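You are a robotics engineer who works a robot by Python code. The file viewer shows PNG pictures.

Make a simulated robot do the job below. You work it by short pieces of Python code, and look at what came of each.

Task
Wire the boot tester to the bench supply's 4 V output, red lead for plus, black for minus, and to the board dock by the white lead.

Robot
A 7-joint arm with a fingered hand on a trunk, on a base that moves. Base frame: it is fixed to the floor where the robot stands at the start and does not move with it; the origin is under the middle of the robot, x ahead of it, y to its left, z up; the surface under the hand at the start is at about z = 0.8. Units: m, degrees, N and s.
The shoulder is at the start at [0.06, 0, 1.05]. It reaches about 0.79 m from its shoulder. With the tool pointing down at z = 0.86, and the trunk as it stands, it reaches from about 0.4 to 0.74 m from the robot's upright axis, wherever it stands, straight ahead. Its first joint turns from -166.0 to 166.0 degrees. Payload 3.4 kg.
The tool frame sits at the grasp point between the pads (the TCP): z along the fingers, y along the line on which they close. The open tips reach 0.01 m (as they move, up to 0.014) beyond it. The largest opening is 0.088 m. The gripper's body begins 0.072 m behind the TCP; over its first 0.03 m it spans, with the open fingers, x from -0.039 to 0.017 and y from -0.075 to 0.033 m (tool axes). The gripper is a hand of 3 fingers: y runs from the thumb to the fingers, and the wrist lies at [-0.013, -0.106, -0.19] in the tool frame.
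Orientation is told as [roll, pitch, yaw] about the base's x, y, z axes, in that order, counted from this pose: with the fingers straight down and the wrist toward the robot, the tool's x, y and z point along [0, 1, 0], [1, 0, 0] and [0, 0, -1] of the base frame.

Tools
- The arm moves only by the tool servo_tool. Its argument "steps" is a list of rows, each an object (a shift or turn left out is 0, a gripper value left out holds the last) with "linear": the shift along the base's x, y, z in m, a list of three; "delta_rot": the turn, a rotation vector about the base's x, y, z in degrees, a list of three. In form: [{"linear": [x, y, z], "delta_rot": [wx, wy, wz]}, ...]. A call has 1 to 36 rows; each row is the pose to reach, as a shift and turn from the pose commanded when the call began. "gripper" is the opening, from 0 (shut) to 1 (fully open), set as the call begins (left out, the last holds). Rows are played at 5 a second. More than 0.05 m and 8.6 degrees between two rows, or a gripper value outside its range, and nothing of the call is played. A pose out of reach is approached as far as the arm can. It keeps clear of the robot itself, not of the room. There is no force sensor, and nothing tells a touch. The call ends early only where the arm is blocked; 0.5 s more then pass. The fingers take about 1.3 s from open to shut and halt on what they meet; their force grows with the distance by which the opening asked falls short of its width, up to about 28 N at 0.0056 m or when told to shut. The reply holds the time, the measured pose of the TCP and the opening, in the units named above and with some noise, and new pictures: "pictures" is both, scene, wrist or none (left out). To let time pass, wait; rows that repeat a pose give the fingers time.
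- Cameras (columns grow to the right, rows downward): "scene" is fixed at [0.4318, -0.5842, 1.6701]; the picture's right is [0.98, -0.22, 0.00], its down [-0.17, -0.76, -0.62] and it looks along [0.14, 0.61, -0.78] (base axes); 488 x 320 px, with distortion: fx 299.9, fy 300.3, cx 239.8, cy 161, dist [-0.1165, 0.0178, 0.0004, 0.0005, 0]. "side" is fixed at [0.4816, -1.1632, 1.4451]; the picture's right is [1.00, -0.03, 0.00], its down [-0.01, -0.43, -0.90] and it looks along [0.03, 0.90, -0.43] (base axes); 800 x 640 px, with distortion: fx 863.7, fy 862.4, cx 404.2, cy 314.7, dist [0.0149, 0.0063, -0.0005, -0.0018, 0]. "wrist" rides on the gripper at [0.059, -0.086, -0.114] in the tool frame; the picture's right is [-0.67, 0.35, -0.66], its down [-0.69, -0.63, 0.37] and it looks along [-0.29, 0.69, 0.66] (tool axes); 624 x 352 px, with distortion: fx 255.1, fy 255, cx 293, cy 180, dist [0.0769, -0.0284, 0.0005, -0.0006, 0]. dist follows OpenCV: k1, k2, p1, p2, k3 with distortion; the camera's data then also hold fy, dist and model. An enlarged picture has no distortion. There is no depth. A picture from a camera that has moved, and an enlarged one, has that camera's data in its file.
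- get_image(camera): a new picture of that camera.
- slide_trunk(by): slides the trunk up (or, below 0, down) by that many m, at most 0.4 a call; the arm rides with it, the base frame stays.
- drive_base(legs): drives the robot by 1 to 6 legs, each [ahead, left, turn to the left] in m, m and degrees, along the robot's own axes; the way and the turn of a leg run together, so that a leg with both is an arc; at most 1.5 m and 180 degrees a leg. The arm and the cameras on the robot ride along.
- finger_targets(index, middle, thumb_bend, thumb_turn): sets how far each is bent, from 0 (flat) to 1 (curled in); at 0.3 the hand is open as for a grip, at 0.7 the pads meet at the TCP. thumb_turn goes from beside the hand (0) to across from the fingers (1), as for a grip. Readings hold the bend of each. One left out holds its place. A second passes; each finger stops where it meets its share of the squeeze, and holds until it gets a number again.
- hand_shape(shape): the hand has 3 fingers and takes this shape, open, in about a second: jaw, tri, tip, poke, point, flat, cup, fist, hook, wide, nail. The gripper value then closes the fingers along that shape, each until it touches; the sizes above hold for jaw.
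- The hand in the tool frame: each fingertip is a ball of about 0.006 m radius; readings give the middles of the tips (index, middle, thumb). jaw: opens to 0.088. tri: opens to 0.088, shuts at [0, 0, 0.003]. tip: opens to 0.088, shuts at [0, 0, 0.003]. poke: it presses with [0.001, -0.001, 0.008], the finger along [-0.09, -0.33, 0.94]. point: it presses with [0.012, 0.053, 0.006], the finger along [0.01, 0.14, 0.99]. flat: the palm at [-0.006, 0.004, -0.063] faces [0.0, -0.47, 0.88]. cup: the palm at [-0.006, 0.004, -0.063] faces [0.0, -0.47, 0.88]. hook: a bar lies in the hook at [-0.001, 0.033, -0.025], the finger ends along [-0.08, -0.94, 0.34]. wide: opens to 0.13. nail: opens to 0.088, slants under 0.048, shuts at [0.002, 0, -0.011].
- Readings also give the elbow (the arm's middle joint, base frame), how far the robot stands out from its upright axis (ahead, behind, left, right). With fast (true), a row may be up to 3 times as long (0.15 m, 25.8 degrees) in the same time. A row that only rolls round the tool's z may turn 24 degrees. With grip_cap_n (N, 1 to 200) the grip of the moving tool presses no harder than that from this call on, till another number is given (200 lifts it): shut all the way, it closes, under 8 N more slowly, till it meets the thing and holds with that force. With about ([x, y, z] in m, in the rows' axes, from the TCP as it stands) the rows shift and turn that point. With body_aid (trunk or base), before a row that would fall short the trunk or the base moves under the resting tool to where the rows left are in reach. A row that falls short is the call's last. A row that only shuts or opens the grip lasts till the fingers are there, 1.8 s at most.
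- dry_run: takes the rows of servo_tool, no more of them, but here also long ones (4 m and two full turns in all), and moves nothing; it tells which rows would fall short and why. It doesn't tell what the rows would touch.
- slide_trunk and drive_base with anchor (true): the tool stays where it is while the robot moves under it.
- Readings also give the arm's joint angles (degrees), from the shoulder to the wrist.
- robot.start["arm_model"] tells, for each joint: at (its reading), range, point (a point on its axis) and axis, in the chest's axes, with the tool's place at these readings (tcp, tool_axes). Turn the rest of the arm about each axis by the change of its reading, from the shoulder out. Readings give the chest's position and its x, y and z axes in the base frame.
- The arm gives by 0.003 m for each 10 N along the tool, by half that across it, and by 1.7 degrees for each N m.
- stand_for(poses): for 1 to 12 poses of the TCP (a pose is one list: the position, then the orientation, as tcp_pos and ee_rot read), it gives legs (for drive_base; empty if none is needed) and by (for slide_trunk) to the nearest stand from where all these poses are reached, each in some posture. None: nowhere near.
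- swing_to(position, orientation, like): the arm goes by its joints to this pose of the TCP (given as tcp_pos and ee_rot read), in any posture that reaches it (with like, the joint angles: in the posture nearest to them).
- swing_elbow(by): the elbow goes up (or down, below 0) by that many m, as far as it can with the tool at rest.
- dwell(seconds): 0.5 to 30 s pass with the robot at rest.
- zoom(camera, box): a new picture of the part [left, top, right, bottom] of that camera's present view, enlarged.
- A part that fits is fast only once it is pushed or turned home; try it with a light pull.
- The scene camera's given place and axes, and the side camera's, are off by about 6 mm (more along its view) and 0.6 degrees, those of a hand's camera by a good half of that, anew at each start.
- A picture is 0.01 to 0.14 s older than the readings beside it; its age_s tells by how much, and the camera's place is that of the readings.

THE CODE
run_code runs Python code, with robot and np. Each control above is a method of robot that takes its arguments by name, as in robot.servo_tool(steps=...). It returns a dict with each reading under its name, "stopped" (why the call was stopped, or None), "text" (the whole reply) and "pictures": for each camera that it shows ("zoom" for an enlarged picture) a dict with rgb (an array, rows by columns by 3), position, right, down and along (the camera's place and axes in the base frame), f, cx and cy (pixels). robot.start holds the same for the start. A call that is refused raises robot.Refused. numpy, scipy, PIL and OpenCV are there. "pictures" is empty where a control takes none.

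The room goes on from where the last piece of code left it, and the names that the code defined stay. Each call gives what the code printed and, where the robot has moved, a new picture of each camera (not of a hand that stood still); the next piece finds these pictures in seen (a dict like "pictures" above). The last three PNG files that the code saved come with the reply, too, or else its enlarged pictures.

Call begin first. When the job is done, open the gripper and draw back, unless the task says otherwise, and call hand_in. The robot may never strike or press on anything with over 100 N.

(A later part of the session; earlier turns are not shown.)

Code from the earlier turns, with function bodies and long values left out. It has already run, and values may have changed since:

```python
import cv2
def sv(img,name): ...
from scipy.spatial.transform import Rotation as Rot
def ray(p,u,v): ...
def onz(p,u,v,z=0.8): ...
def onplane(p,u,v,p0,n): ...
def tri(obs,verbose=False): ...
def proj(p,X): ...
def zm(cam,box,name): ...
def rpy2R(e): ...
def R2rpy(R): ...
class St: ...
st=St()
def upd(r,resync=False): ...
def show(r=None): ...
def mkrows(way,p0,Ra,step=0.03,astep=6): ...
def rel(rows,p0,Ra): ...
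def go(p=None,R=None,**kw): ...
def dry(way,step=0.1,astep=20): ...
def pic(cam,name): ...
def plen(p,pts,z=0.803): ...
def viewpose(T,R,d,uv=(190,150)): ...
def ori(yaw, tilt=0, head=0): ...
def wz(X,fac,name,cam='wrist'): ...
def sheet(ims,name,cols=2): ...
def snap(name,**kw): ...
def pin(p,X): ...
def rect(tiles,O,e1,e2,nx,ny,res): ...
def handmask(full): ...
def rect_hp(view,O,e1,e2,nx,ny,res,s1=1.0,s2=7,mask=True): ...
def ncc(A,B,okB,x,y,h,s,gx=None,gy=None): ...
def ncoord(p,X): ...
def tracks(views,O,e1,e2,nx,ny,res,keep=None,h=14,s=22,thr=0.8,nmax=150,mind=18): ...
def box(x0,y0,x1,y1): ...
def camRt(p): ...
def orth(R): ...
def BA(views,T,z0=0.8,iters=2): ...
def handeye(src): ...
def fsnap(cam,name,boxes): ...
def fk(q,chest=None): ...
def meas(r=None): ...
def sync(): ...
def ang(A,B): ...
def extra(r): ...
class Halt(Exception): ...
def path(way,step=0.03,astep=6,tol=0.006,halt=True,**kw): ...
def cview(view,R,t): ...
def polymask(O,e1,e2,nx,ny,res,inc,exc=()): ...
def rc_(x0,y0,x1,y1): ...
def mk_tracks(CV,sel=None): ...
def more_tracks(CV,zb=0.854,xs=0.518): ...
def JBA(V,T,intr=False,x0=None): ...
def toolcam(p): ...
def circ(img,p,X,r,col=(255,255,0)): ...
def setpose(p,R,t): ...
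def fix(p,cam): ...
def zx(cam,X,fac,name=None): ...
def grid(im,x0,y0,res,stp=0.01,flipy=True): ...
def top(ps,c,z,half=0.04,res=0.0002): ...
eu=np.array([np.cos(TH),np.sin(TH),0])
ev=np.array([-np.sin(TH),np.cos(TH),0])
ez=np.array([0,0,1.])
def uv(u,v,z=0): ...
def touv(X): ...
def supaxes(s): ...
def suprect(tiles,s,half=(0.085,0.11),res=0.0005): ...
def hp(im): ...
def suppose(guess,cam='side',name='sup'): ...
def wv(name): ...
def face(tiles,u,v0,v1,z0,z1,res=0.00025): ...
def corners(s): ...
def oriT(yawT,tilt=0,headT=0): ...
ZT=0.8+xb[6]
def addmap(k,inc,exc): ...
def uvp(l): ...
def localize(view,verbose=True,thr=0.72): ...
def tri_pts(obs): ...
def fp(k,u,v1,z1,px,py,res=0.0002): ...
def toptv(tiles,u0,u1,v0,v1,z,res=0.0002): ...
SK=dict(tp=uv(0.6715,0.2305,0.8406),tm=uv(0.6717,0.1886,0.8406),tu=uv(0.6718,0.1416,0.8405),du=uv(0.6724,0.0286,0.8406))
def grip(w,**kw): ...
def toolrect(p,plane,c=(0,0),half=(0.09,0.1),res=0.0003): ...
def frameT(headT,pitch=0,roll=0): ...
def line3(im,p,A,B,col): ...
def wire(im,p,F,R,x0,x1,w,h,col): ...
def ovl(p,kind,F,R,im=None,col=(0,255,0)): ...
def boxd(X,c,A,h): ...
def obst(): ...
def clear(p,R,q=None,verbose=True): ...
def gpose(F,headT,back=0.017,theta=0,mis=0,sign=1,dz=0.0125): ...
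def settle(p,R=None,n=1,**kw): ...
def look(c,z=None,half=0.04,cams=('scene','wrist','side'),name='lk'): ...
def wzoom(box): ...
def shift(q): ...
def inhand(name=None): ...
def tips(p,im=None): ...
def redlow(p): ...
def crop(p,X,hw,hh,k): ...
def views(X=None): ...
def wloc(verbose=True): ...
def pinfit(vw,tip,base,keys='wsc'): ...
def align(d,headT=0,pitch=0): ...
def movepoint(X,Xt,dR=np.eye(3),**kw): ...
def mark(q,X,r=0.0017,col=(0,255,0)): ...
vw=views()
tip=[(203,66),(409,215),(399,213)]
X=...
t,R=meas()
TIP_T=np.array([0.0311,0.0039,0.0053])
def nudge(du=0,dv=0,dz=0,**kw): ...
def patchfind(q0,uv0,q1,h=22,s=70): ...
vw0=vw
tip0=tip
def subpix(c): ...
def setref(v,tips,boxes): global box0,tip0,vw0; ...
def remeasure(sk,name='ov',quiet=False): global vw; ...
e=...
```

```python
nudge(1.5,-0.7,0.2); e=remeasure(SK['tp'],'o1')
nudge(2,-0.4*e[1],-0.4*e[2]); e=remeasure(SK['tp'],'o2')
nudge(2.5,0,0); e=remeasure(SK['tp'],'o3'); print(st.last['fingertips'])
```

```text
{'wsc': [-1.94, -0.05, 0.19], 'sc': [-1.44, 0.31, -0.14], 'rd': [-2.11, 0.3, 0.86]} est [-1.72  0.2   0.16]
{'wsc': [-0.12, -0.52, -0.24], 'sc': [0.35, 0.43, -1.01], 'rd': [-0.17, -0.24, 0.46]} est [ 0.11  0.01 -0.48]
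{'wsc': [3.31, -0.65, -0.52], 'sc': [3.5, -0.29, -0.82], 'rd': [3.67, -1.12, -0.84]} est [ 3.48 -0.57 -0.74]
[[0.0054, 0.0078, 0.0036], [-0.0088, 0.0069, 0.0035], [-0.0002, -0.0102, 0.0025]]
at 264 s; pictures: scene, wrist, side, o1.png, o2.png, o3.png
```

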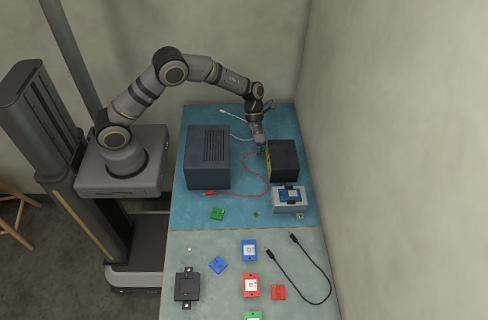

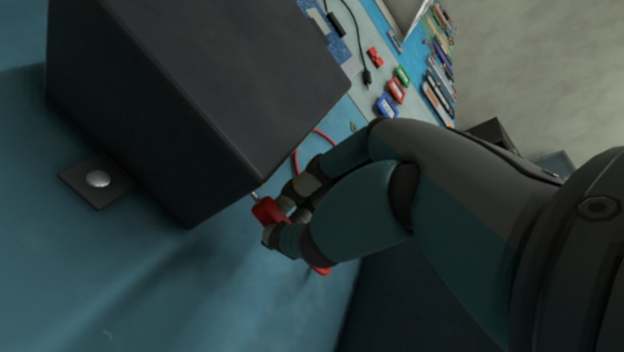

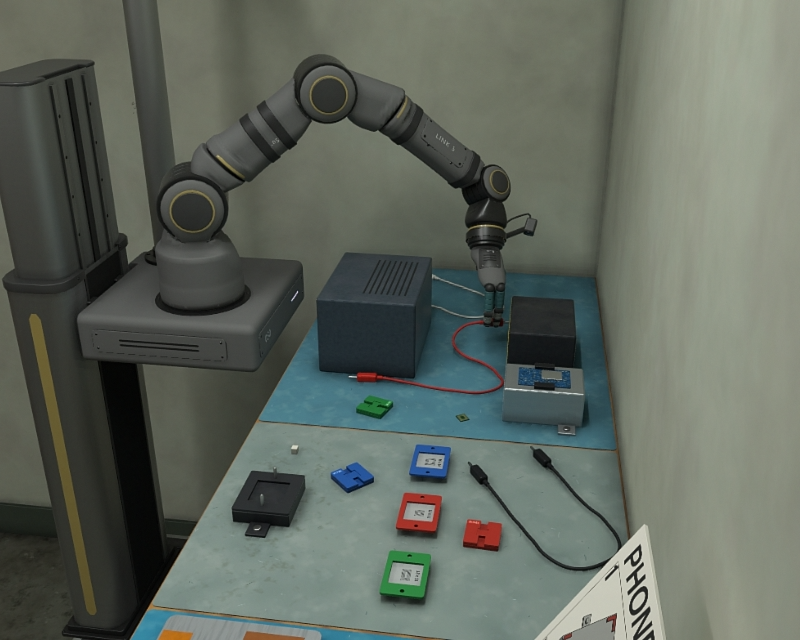

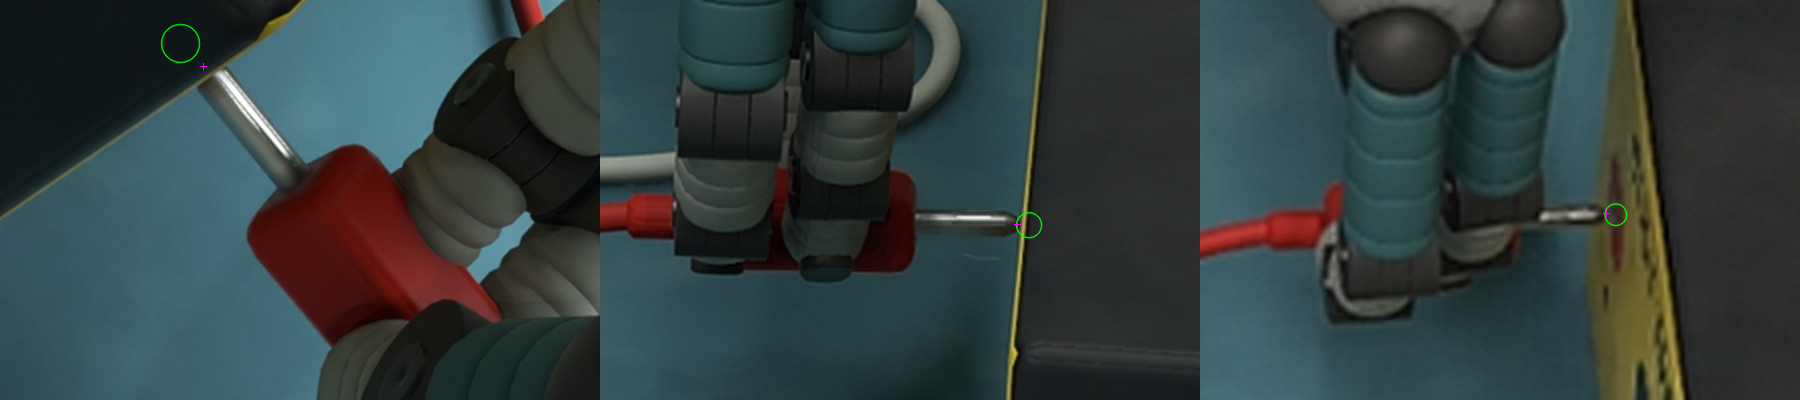

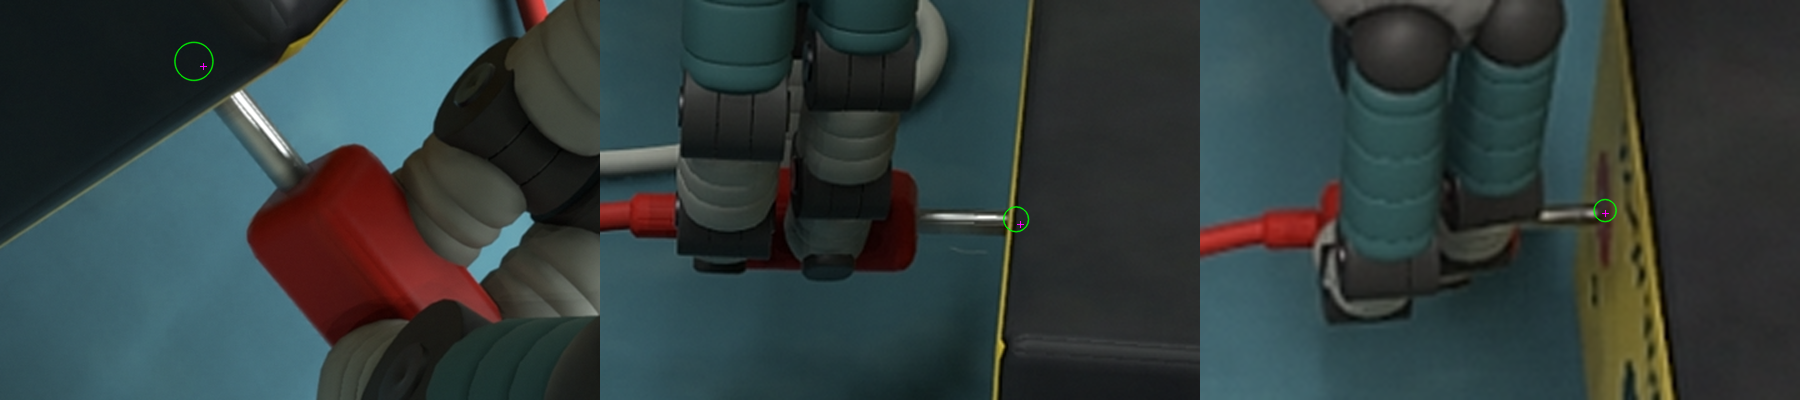

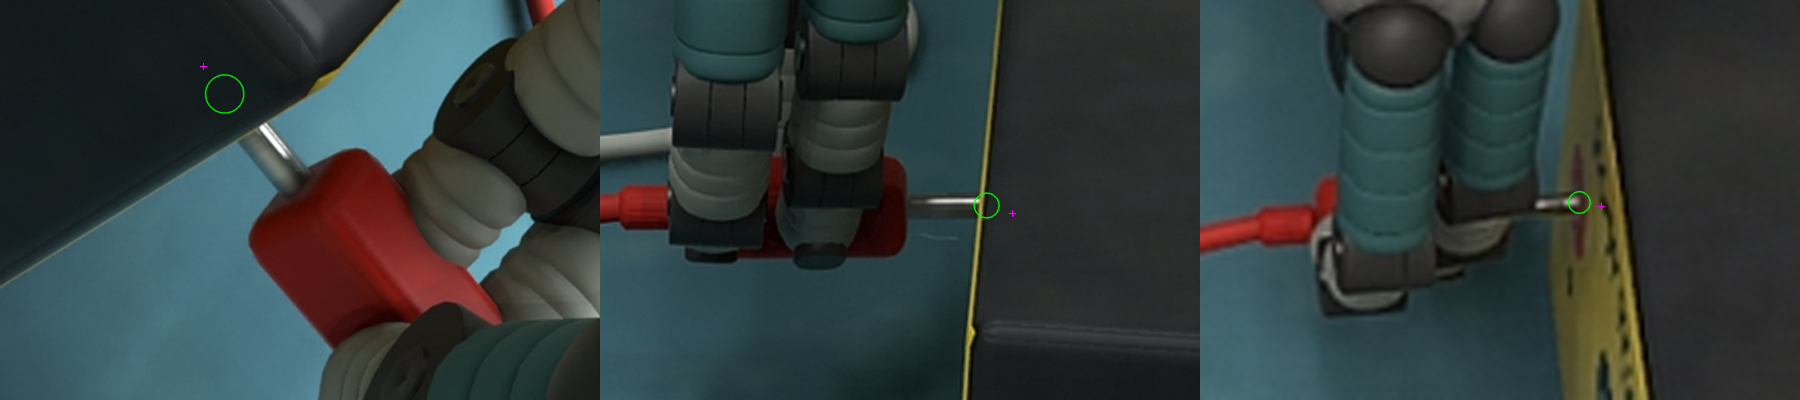

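```python
nudge(4,0.2,0.8,step=0.002); e=remeasure(SK['tp'],'o1'); print(st.last['fingertips'])
nudge(4,0,0.3,step=0.002); e=remeasure(SK['tp'],'o2'); print(st.last['fingertips'])
nudge(3,0,0,step=0.002); e=remeasure(SK['tp'],'o3'); print(st.last['fingertips'])
```

```text
{'wsc': [7.11, 0.96, 0.14], 'sc': [7.32, 1.25, -0.1], 'rd': [7.44, 0.89, 0.3]} est [7.28 1.09 0.05]
[[0.0054, 0.0078, 0.0036], [-0.0088, 0.0069, 0.0035], [-0.0002, -0.0102, 0.0025]]
{'wsc': [9.34, 0.4, 0.91], 'sc': [9.82, 0.59, 0.7], 'rd': [9.18, 0.71, 1.5]} est [9.55 0.55 0.92]
[[0.0054, 0.0078, 0.0036], [-0.0088, 0.0069, 0.0035], [-0.0005, -0.0105, 0.0023]]
{'wsc': [11.64, 0.24, 1.17], 'sc': [11.81, 0.59, 0.89], 'rd': [12.14, 0.67, 2.0]} est [11.83  0.5   1.19]
[[0.0054, 0.0078, 0.0036], [-0.0088, 0.0069, 0.0035], [-0.0005, -0.0105, 0.0023]]
at 268 s; pictures: scene, wrist, side, o1.png, o2.png, o3.png
```

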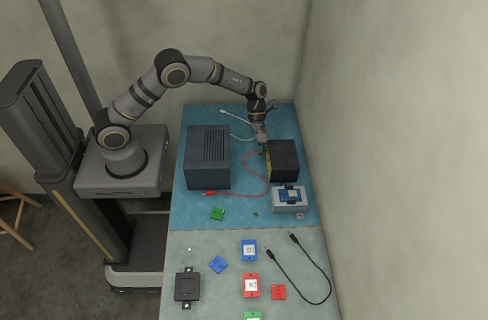

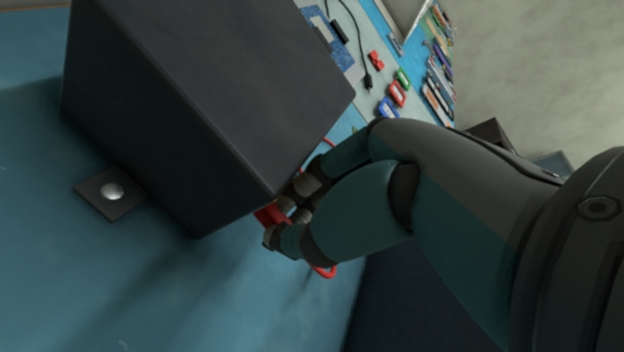

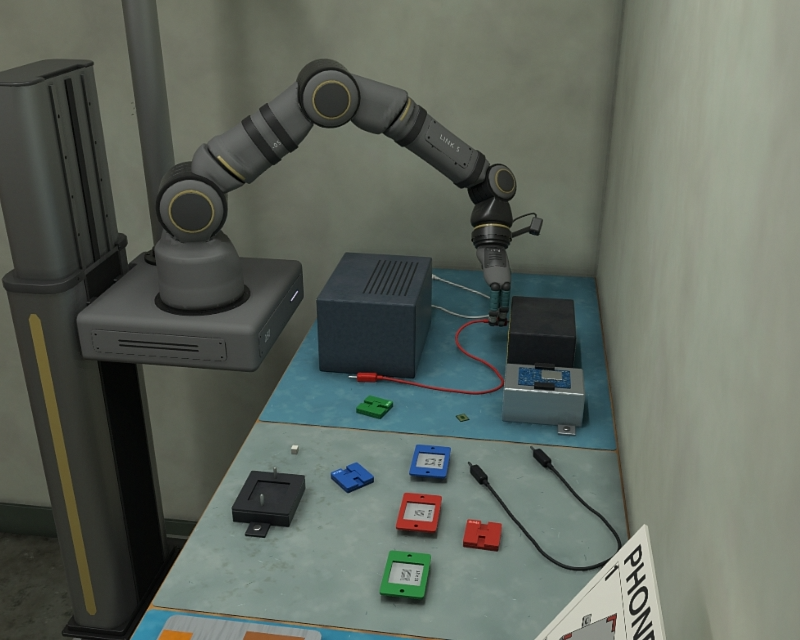

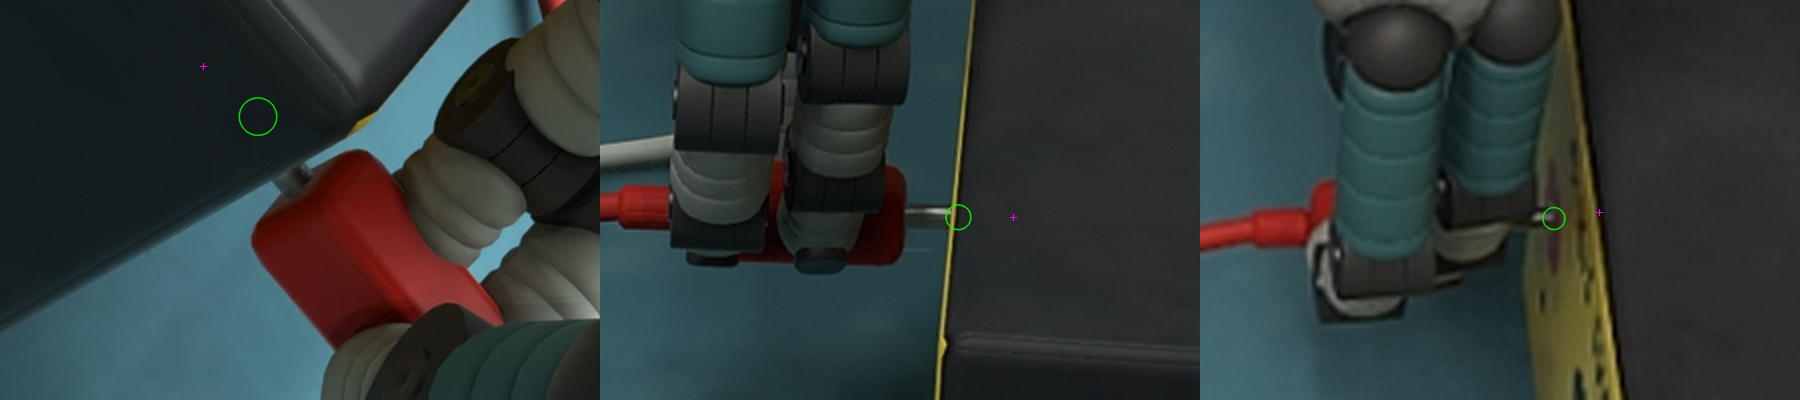

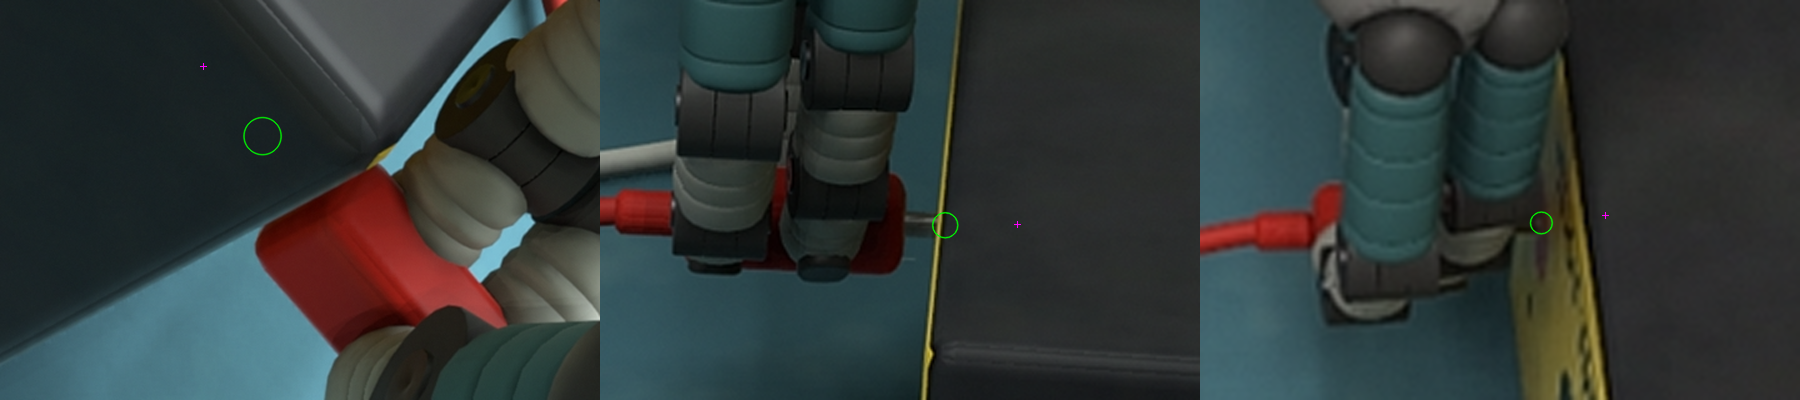

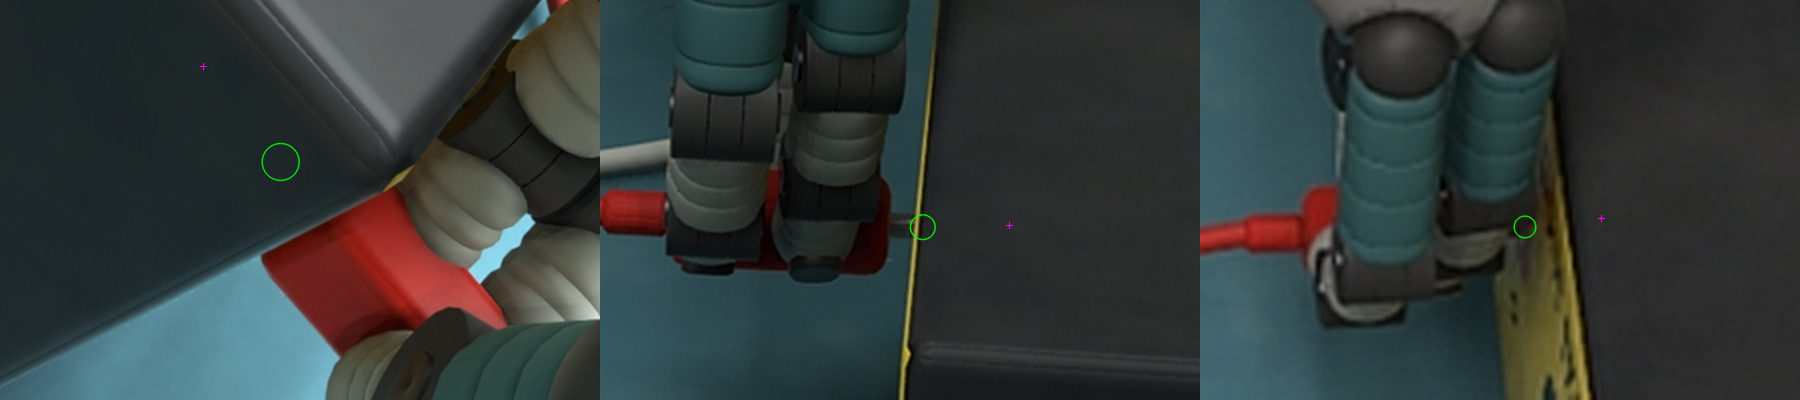

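```python
def gapview(sk,name=None,axis=None):
    X=sk-0.015*eu
    s=crop(zx('side',X,6),X,130,80,2.5); c=crop(zx('scene',X,6),X,65,40,5)
    out=[]
    for q in (s,c):
        im=q['rgb'].copy()
        for k in range(0,6):
            a=sk-k*0.002*eu; line3(im,q,a+[0,0,0.0085],a+[0,0,0.0105 if k else 0.014],(0,255,0))
        out.append(im)
    if name: sheet(out,name,cols=2)
    return out
t,R=meas(); X=t+R@np.array([0.0,0,0.004])
dR=Rot.from_rotvec(np.radians(-3)*ez).as_matrix()@Rot.from_rotvec(np.radians(-4)*ev).as_matrix()
movepoint(X,X+uv(0,-0.0003,-0.0005),dR,astep=1.5); upd(robot.dwell(seconds=0.5)); g=gapview(SK['tp'])
for i in range(2):
    r=nudge(2.5,0,0,step=0.002); print(touv(r['tcp_pos']),touv(st.p),r['fingertips']); g+=gapview(SK['tp'])
sheet(g,'ov',cols=2)
```

```text
OFF None [-0.0063  0.0004 -0.0009] 0.23680748015436764
t 270.7 tcp [0.6841, 0.1027, 0.8454] rot [4.3, -0.1, -97.4] w 0.0053 stopped None 
  q [-19.1, 45.2, 3.8, 84.0, -42.8, 67.7, 132.7] elbow [0.4169, 0.1534, 1.2007] trunk [-0.517, 0.073] base [0.1555, 0.1362, -10.9]
Traceback (most recent call last):
  File "code62", line 17, in <module>
    r=nudge(2.5,0,0,step=0.002); print(touv(r['tcp_pos']),touv(st.p),r['fingertips']); g+=gapview(SK['tp'])
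  File "code58", line 4, in nudge
    r=go(st.p+uv(du,dv,dz)*1e-3,**kw); return upd(robot.dwell(seconds=0.5))
  File "code3", line 39, in go
    return path([(st.p if p is None else p,R)],**kw)
  File "code17", line 20, in path
    if halt: raise Halt()
             ^^^^^^^^^^^^
Halt
at 271 s; pictures: scene, wrist, side, 515_zoom.png, 516_zoom.png
```

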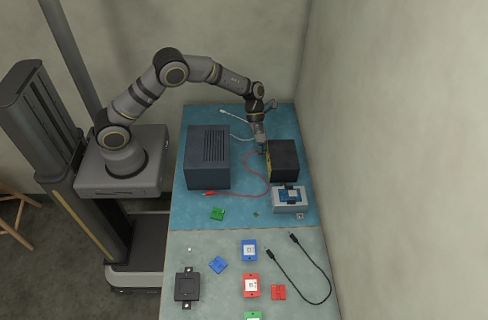

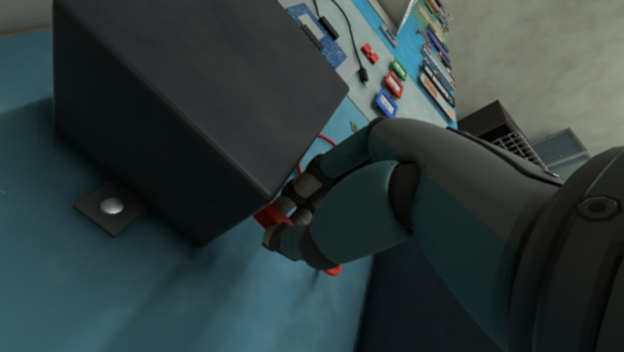

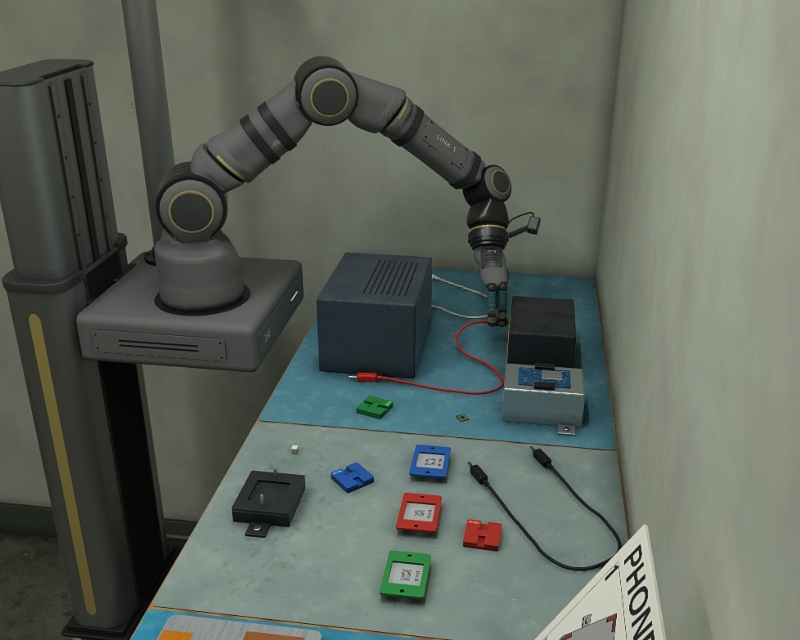

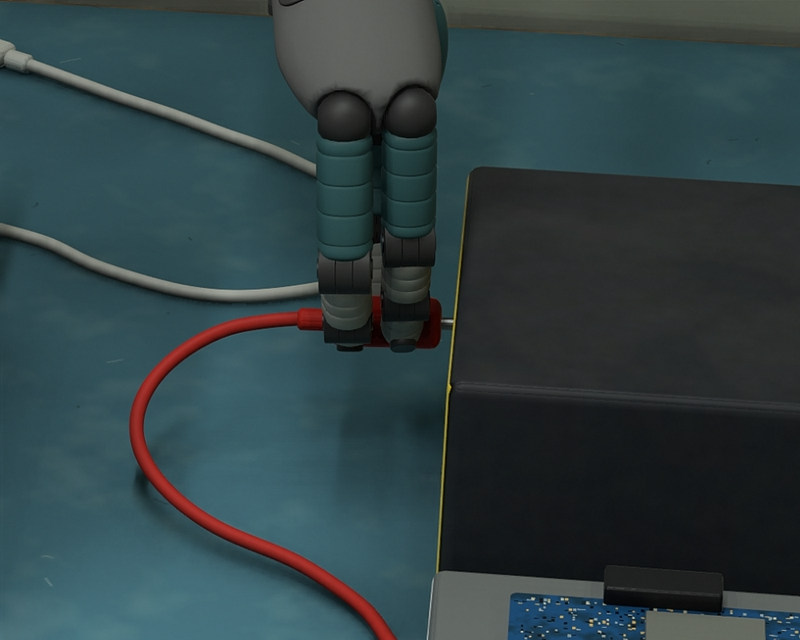

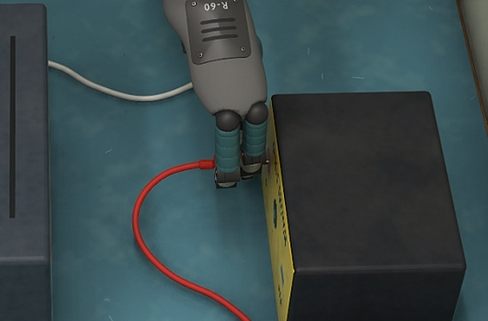

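```python
r=upd(robot.dwell(seconds=0.5)); print(touv(r['tcp_pos']),touv(st.p),r['fingertips'],r['chest position'])
g+=gapview(SK['tp']); sheet(g,'ov',cols=2)
```

```text
[0.6522 0.2313 0.8454] [0.6582 0.2321 0.8463] [[0.005, 0.0071, 0.0025], [-0.0088, 0.0069, 0.0035], [-0.0005, -0.0105, 0.0023]] [0.1509, 0.1323, 1.0429]
at 271 s; pictures: scene, wrist, side, ov.png
```

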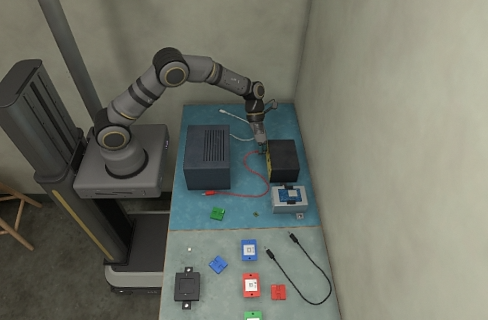

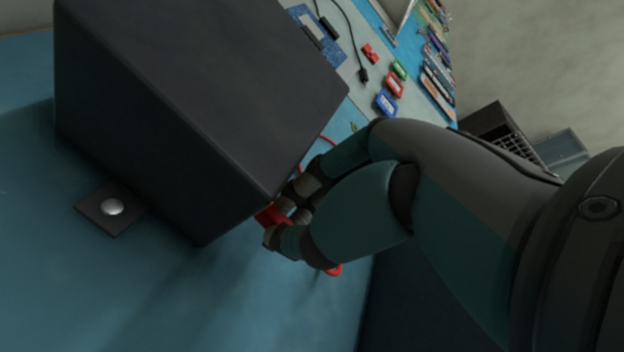

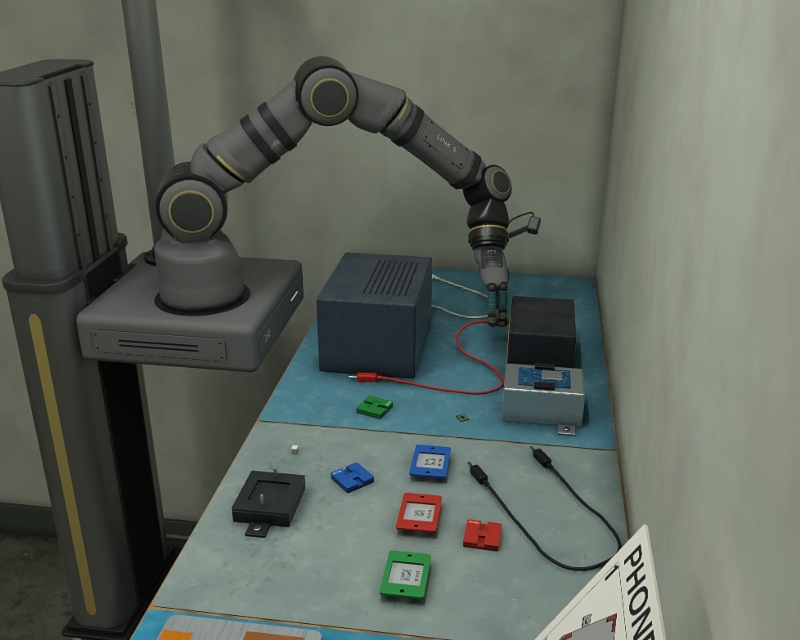

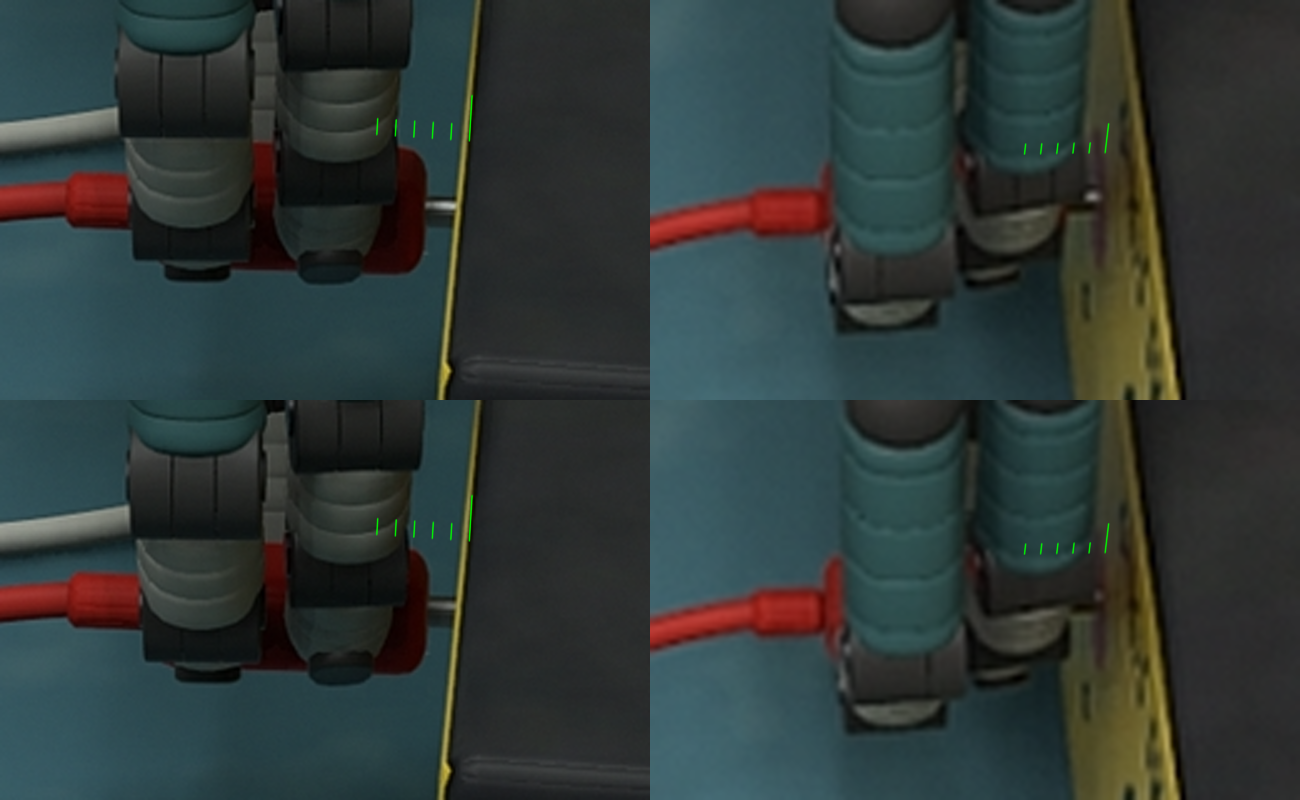

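```python
r=grip(0.0,grip_cap_n=20); r=upd(robot.dwell(seconds=0.5)); print(r['gripper_width'],r['fingertips']); g=gapview(SK['tp'])
for i in range(2):
    r=nudge(2,0,0,step=0.001,tol=0.012); print(touv(r['tcp_pos']),touv(st.p),r['gripper_width'],r['fingertips']); g+=gapview(SK['tp'])
sheet(g,'ov',cols=2)
```

```text
0.0037 [[0.0054, 0.0059, 0.0032], [-0.0112, 0.0069, 0.0038], [-0.0005, -0.0105, 0.0023]]
[0.6561 0.2307 0.847 ] [0.6602 0.2321 0.8463] 0.0037 [[0.0051, 0.0072, 0.002], [-0.0102, 0.006, 0.0033], [-0.0002, -0.0099, 0.0016]]
[0.6569 0.2295 0.8462] [0.6622 0.2321 0.8463] 0.0033 [[0.0052, 0.0059, 0.0032], [-0.0119, 0.0055, 0.0035], [-0.0009, -0.0107, 0.0026]]
at 275 s; pictures: scene, wrist, side, ov.png
```

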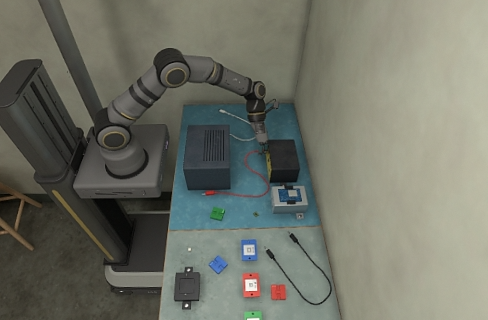

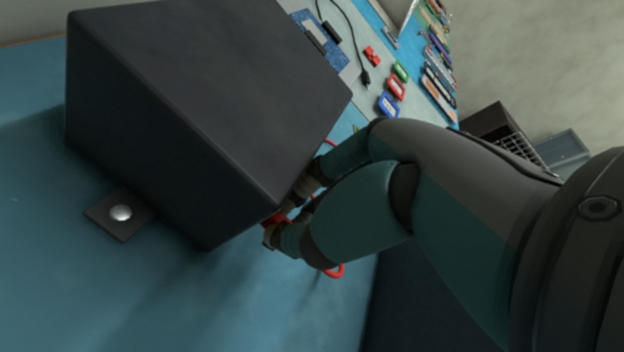

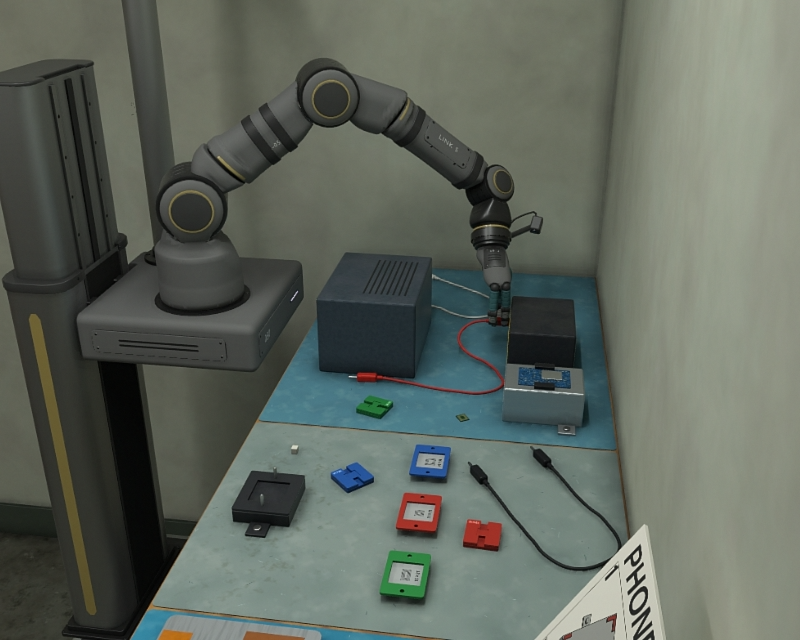

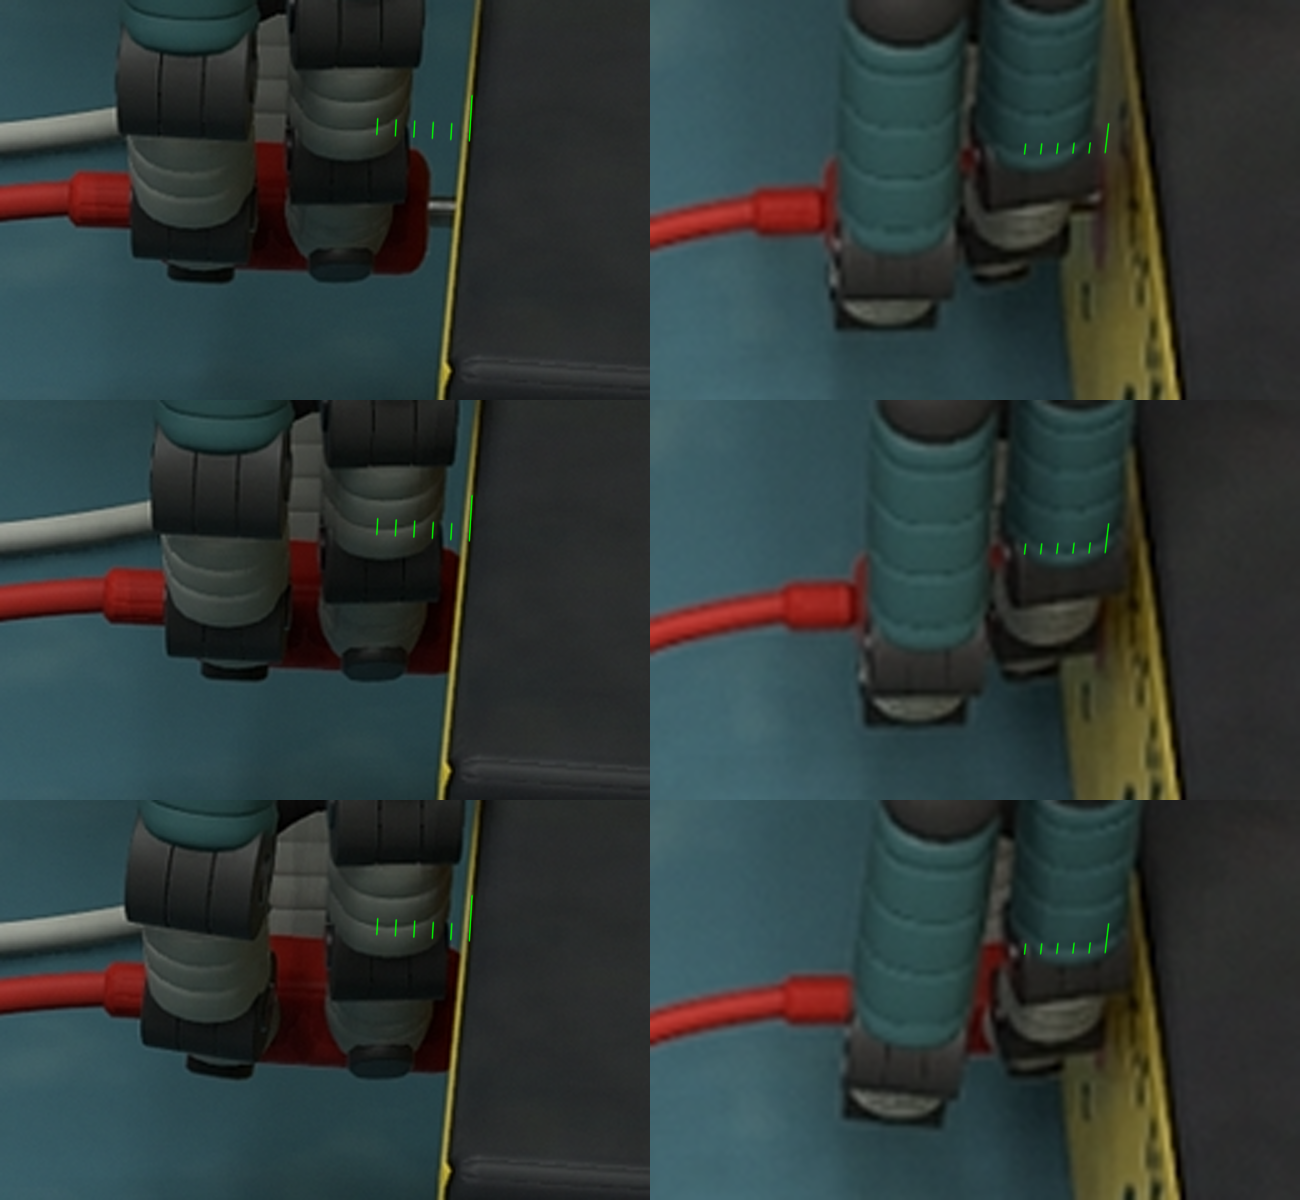

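```python
r=nudge(-4.5,0,0,step=0.002,tol=0.012); r=grip(0.0,grip_cap_n=2); r=upd(robot.dwell(seconds=0.5)); print(touv(r['tcp_pos']),touv(st.p),r['gripper_width']); g=gapview(SK['tp'])
r=nudge(-3,0,0,step=0.001,tol=0.012); print(touv(r['tcp_pos']),touv(st.p),r['gripper_width']); g+=gapview(SK['tp'])
r=grip(0.028,grip_cap_n=10); r=upd(robot.dwell(seconds=0.5))
go(st.p+uv(-0.004,0,0.03),step=0.008); go(st.p+uv(-0.02,0,0.06)); g+=gapview(SK['tp'])
sheet(g,'ov',cols=2)
```

```text
[0.6559 0.2311 0.8459] [0.6577 0.2321 0.8463] 0.0058
[0.6531 0.231  0.8454] [0.6547 0.2321 0.8463] 0.0078
at 284 s; pictures: scene, wrist, side, ov.png
```

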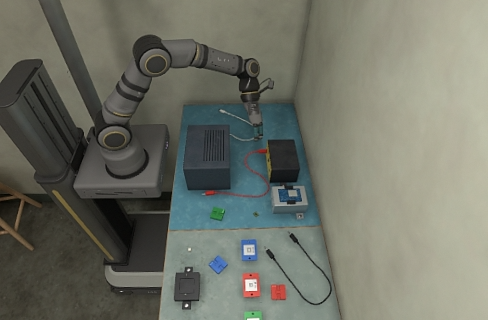

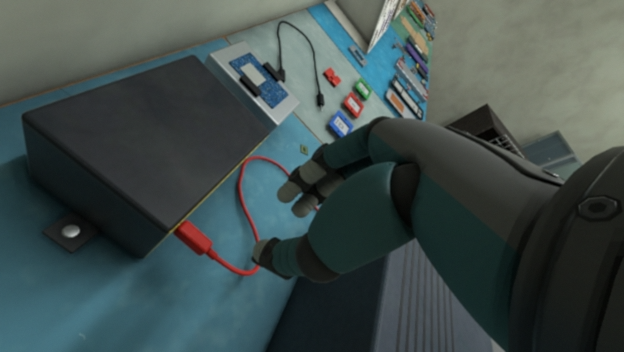

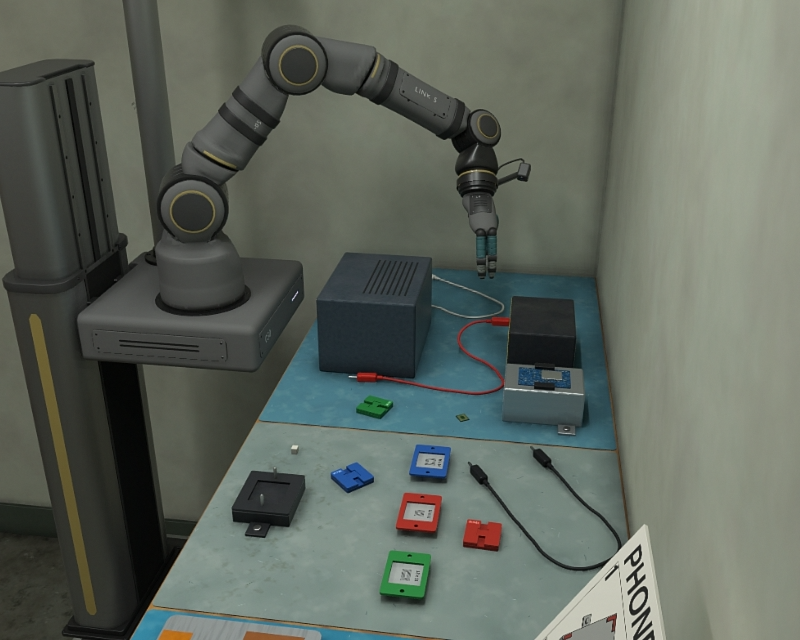

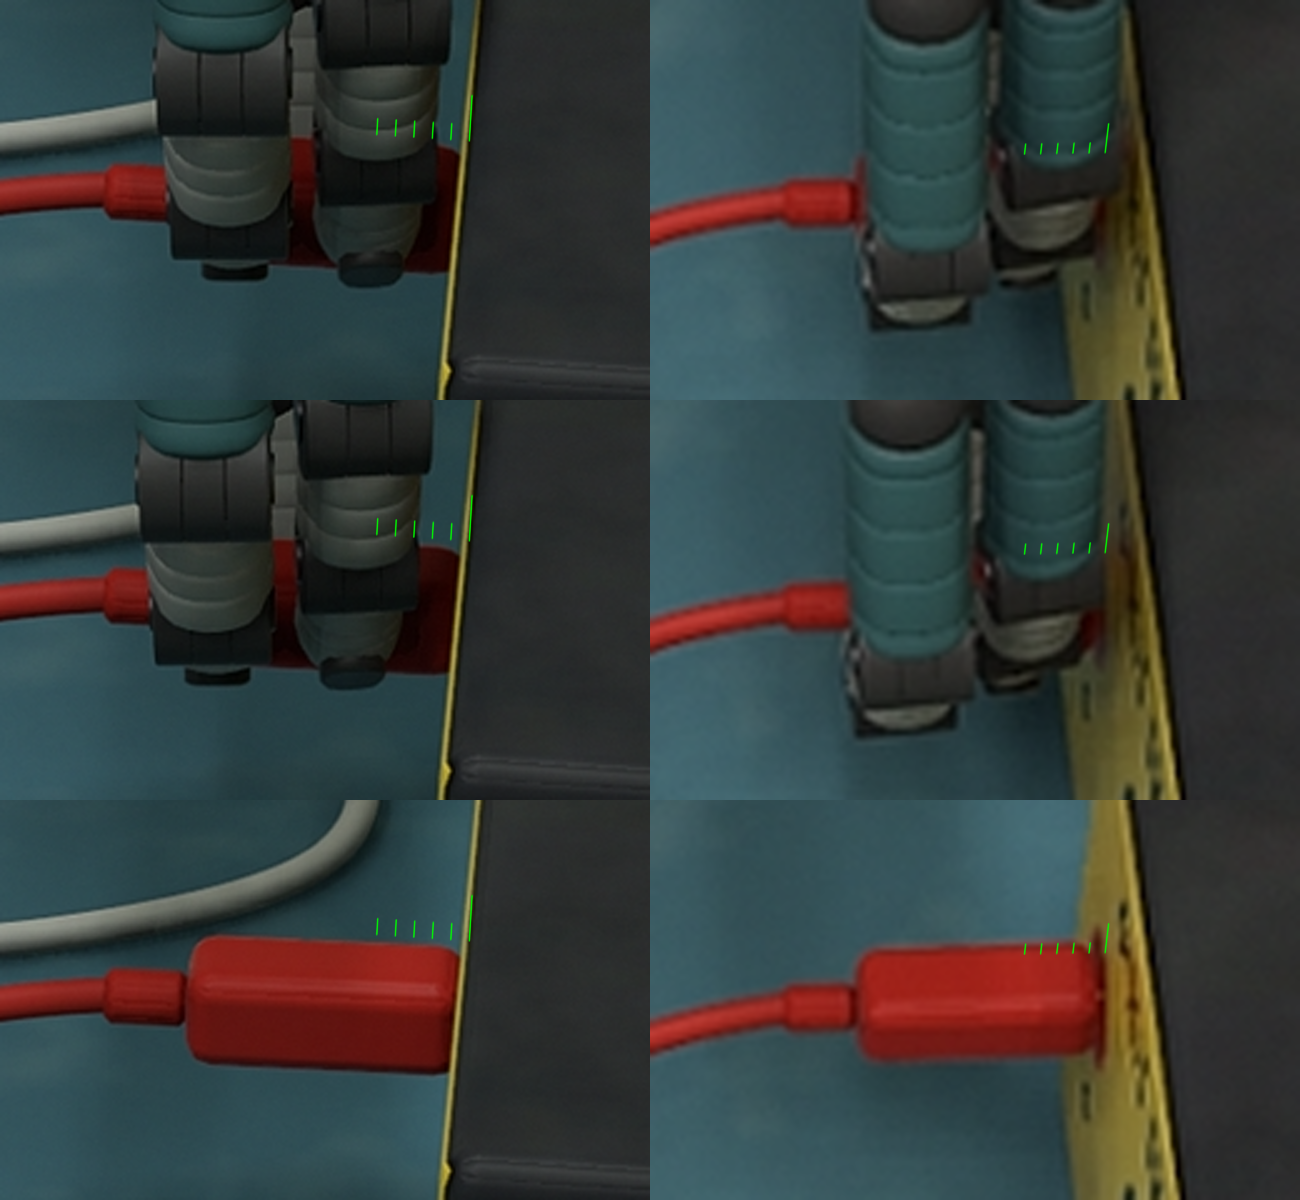

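```python
path([(uv(0.60,0.27,1.02),oriT(-60)),(uv(0.53,0.36,1.02),oriT(0)),(uv(0.49,0.40,1.0),oriT(45))],step=0.03,astep=6); show(); clear(st.p,st.R,st.last['joint angles'])
ps=look((0.455,0.392),z=ZT+0.004,cams=('scene','wrist'))
Fg=uv(0.435,0.40,ZT+0.004); Rg=frameT(157)
sheet([ovl(q,'A',Fg,Rg) for q in ps],'ov')
```

```text
t 288.8 tcp [0.5569, 0.2976, 0.9994] rot [-0.4, 0.1, 33.8] w 0.0268 stopped None 
  q [-40.0, -8.3, -6.5, 126.3, 12.9, 26.1, -21.4] elbow [0.2061, 0.1172, 1.3049] trunk [-0.517, 0.073] base [0.1556, 0.1362, -10.9]
clear {}
at 289 s; pictures: scene, wrist, side, lk.png, ov.png
```

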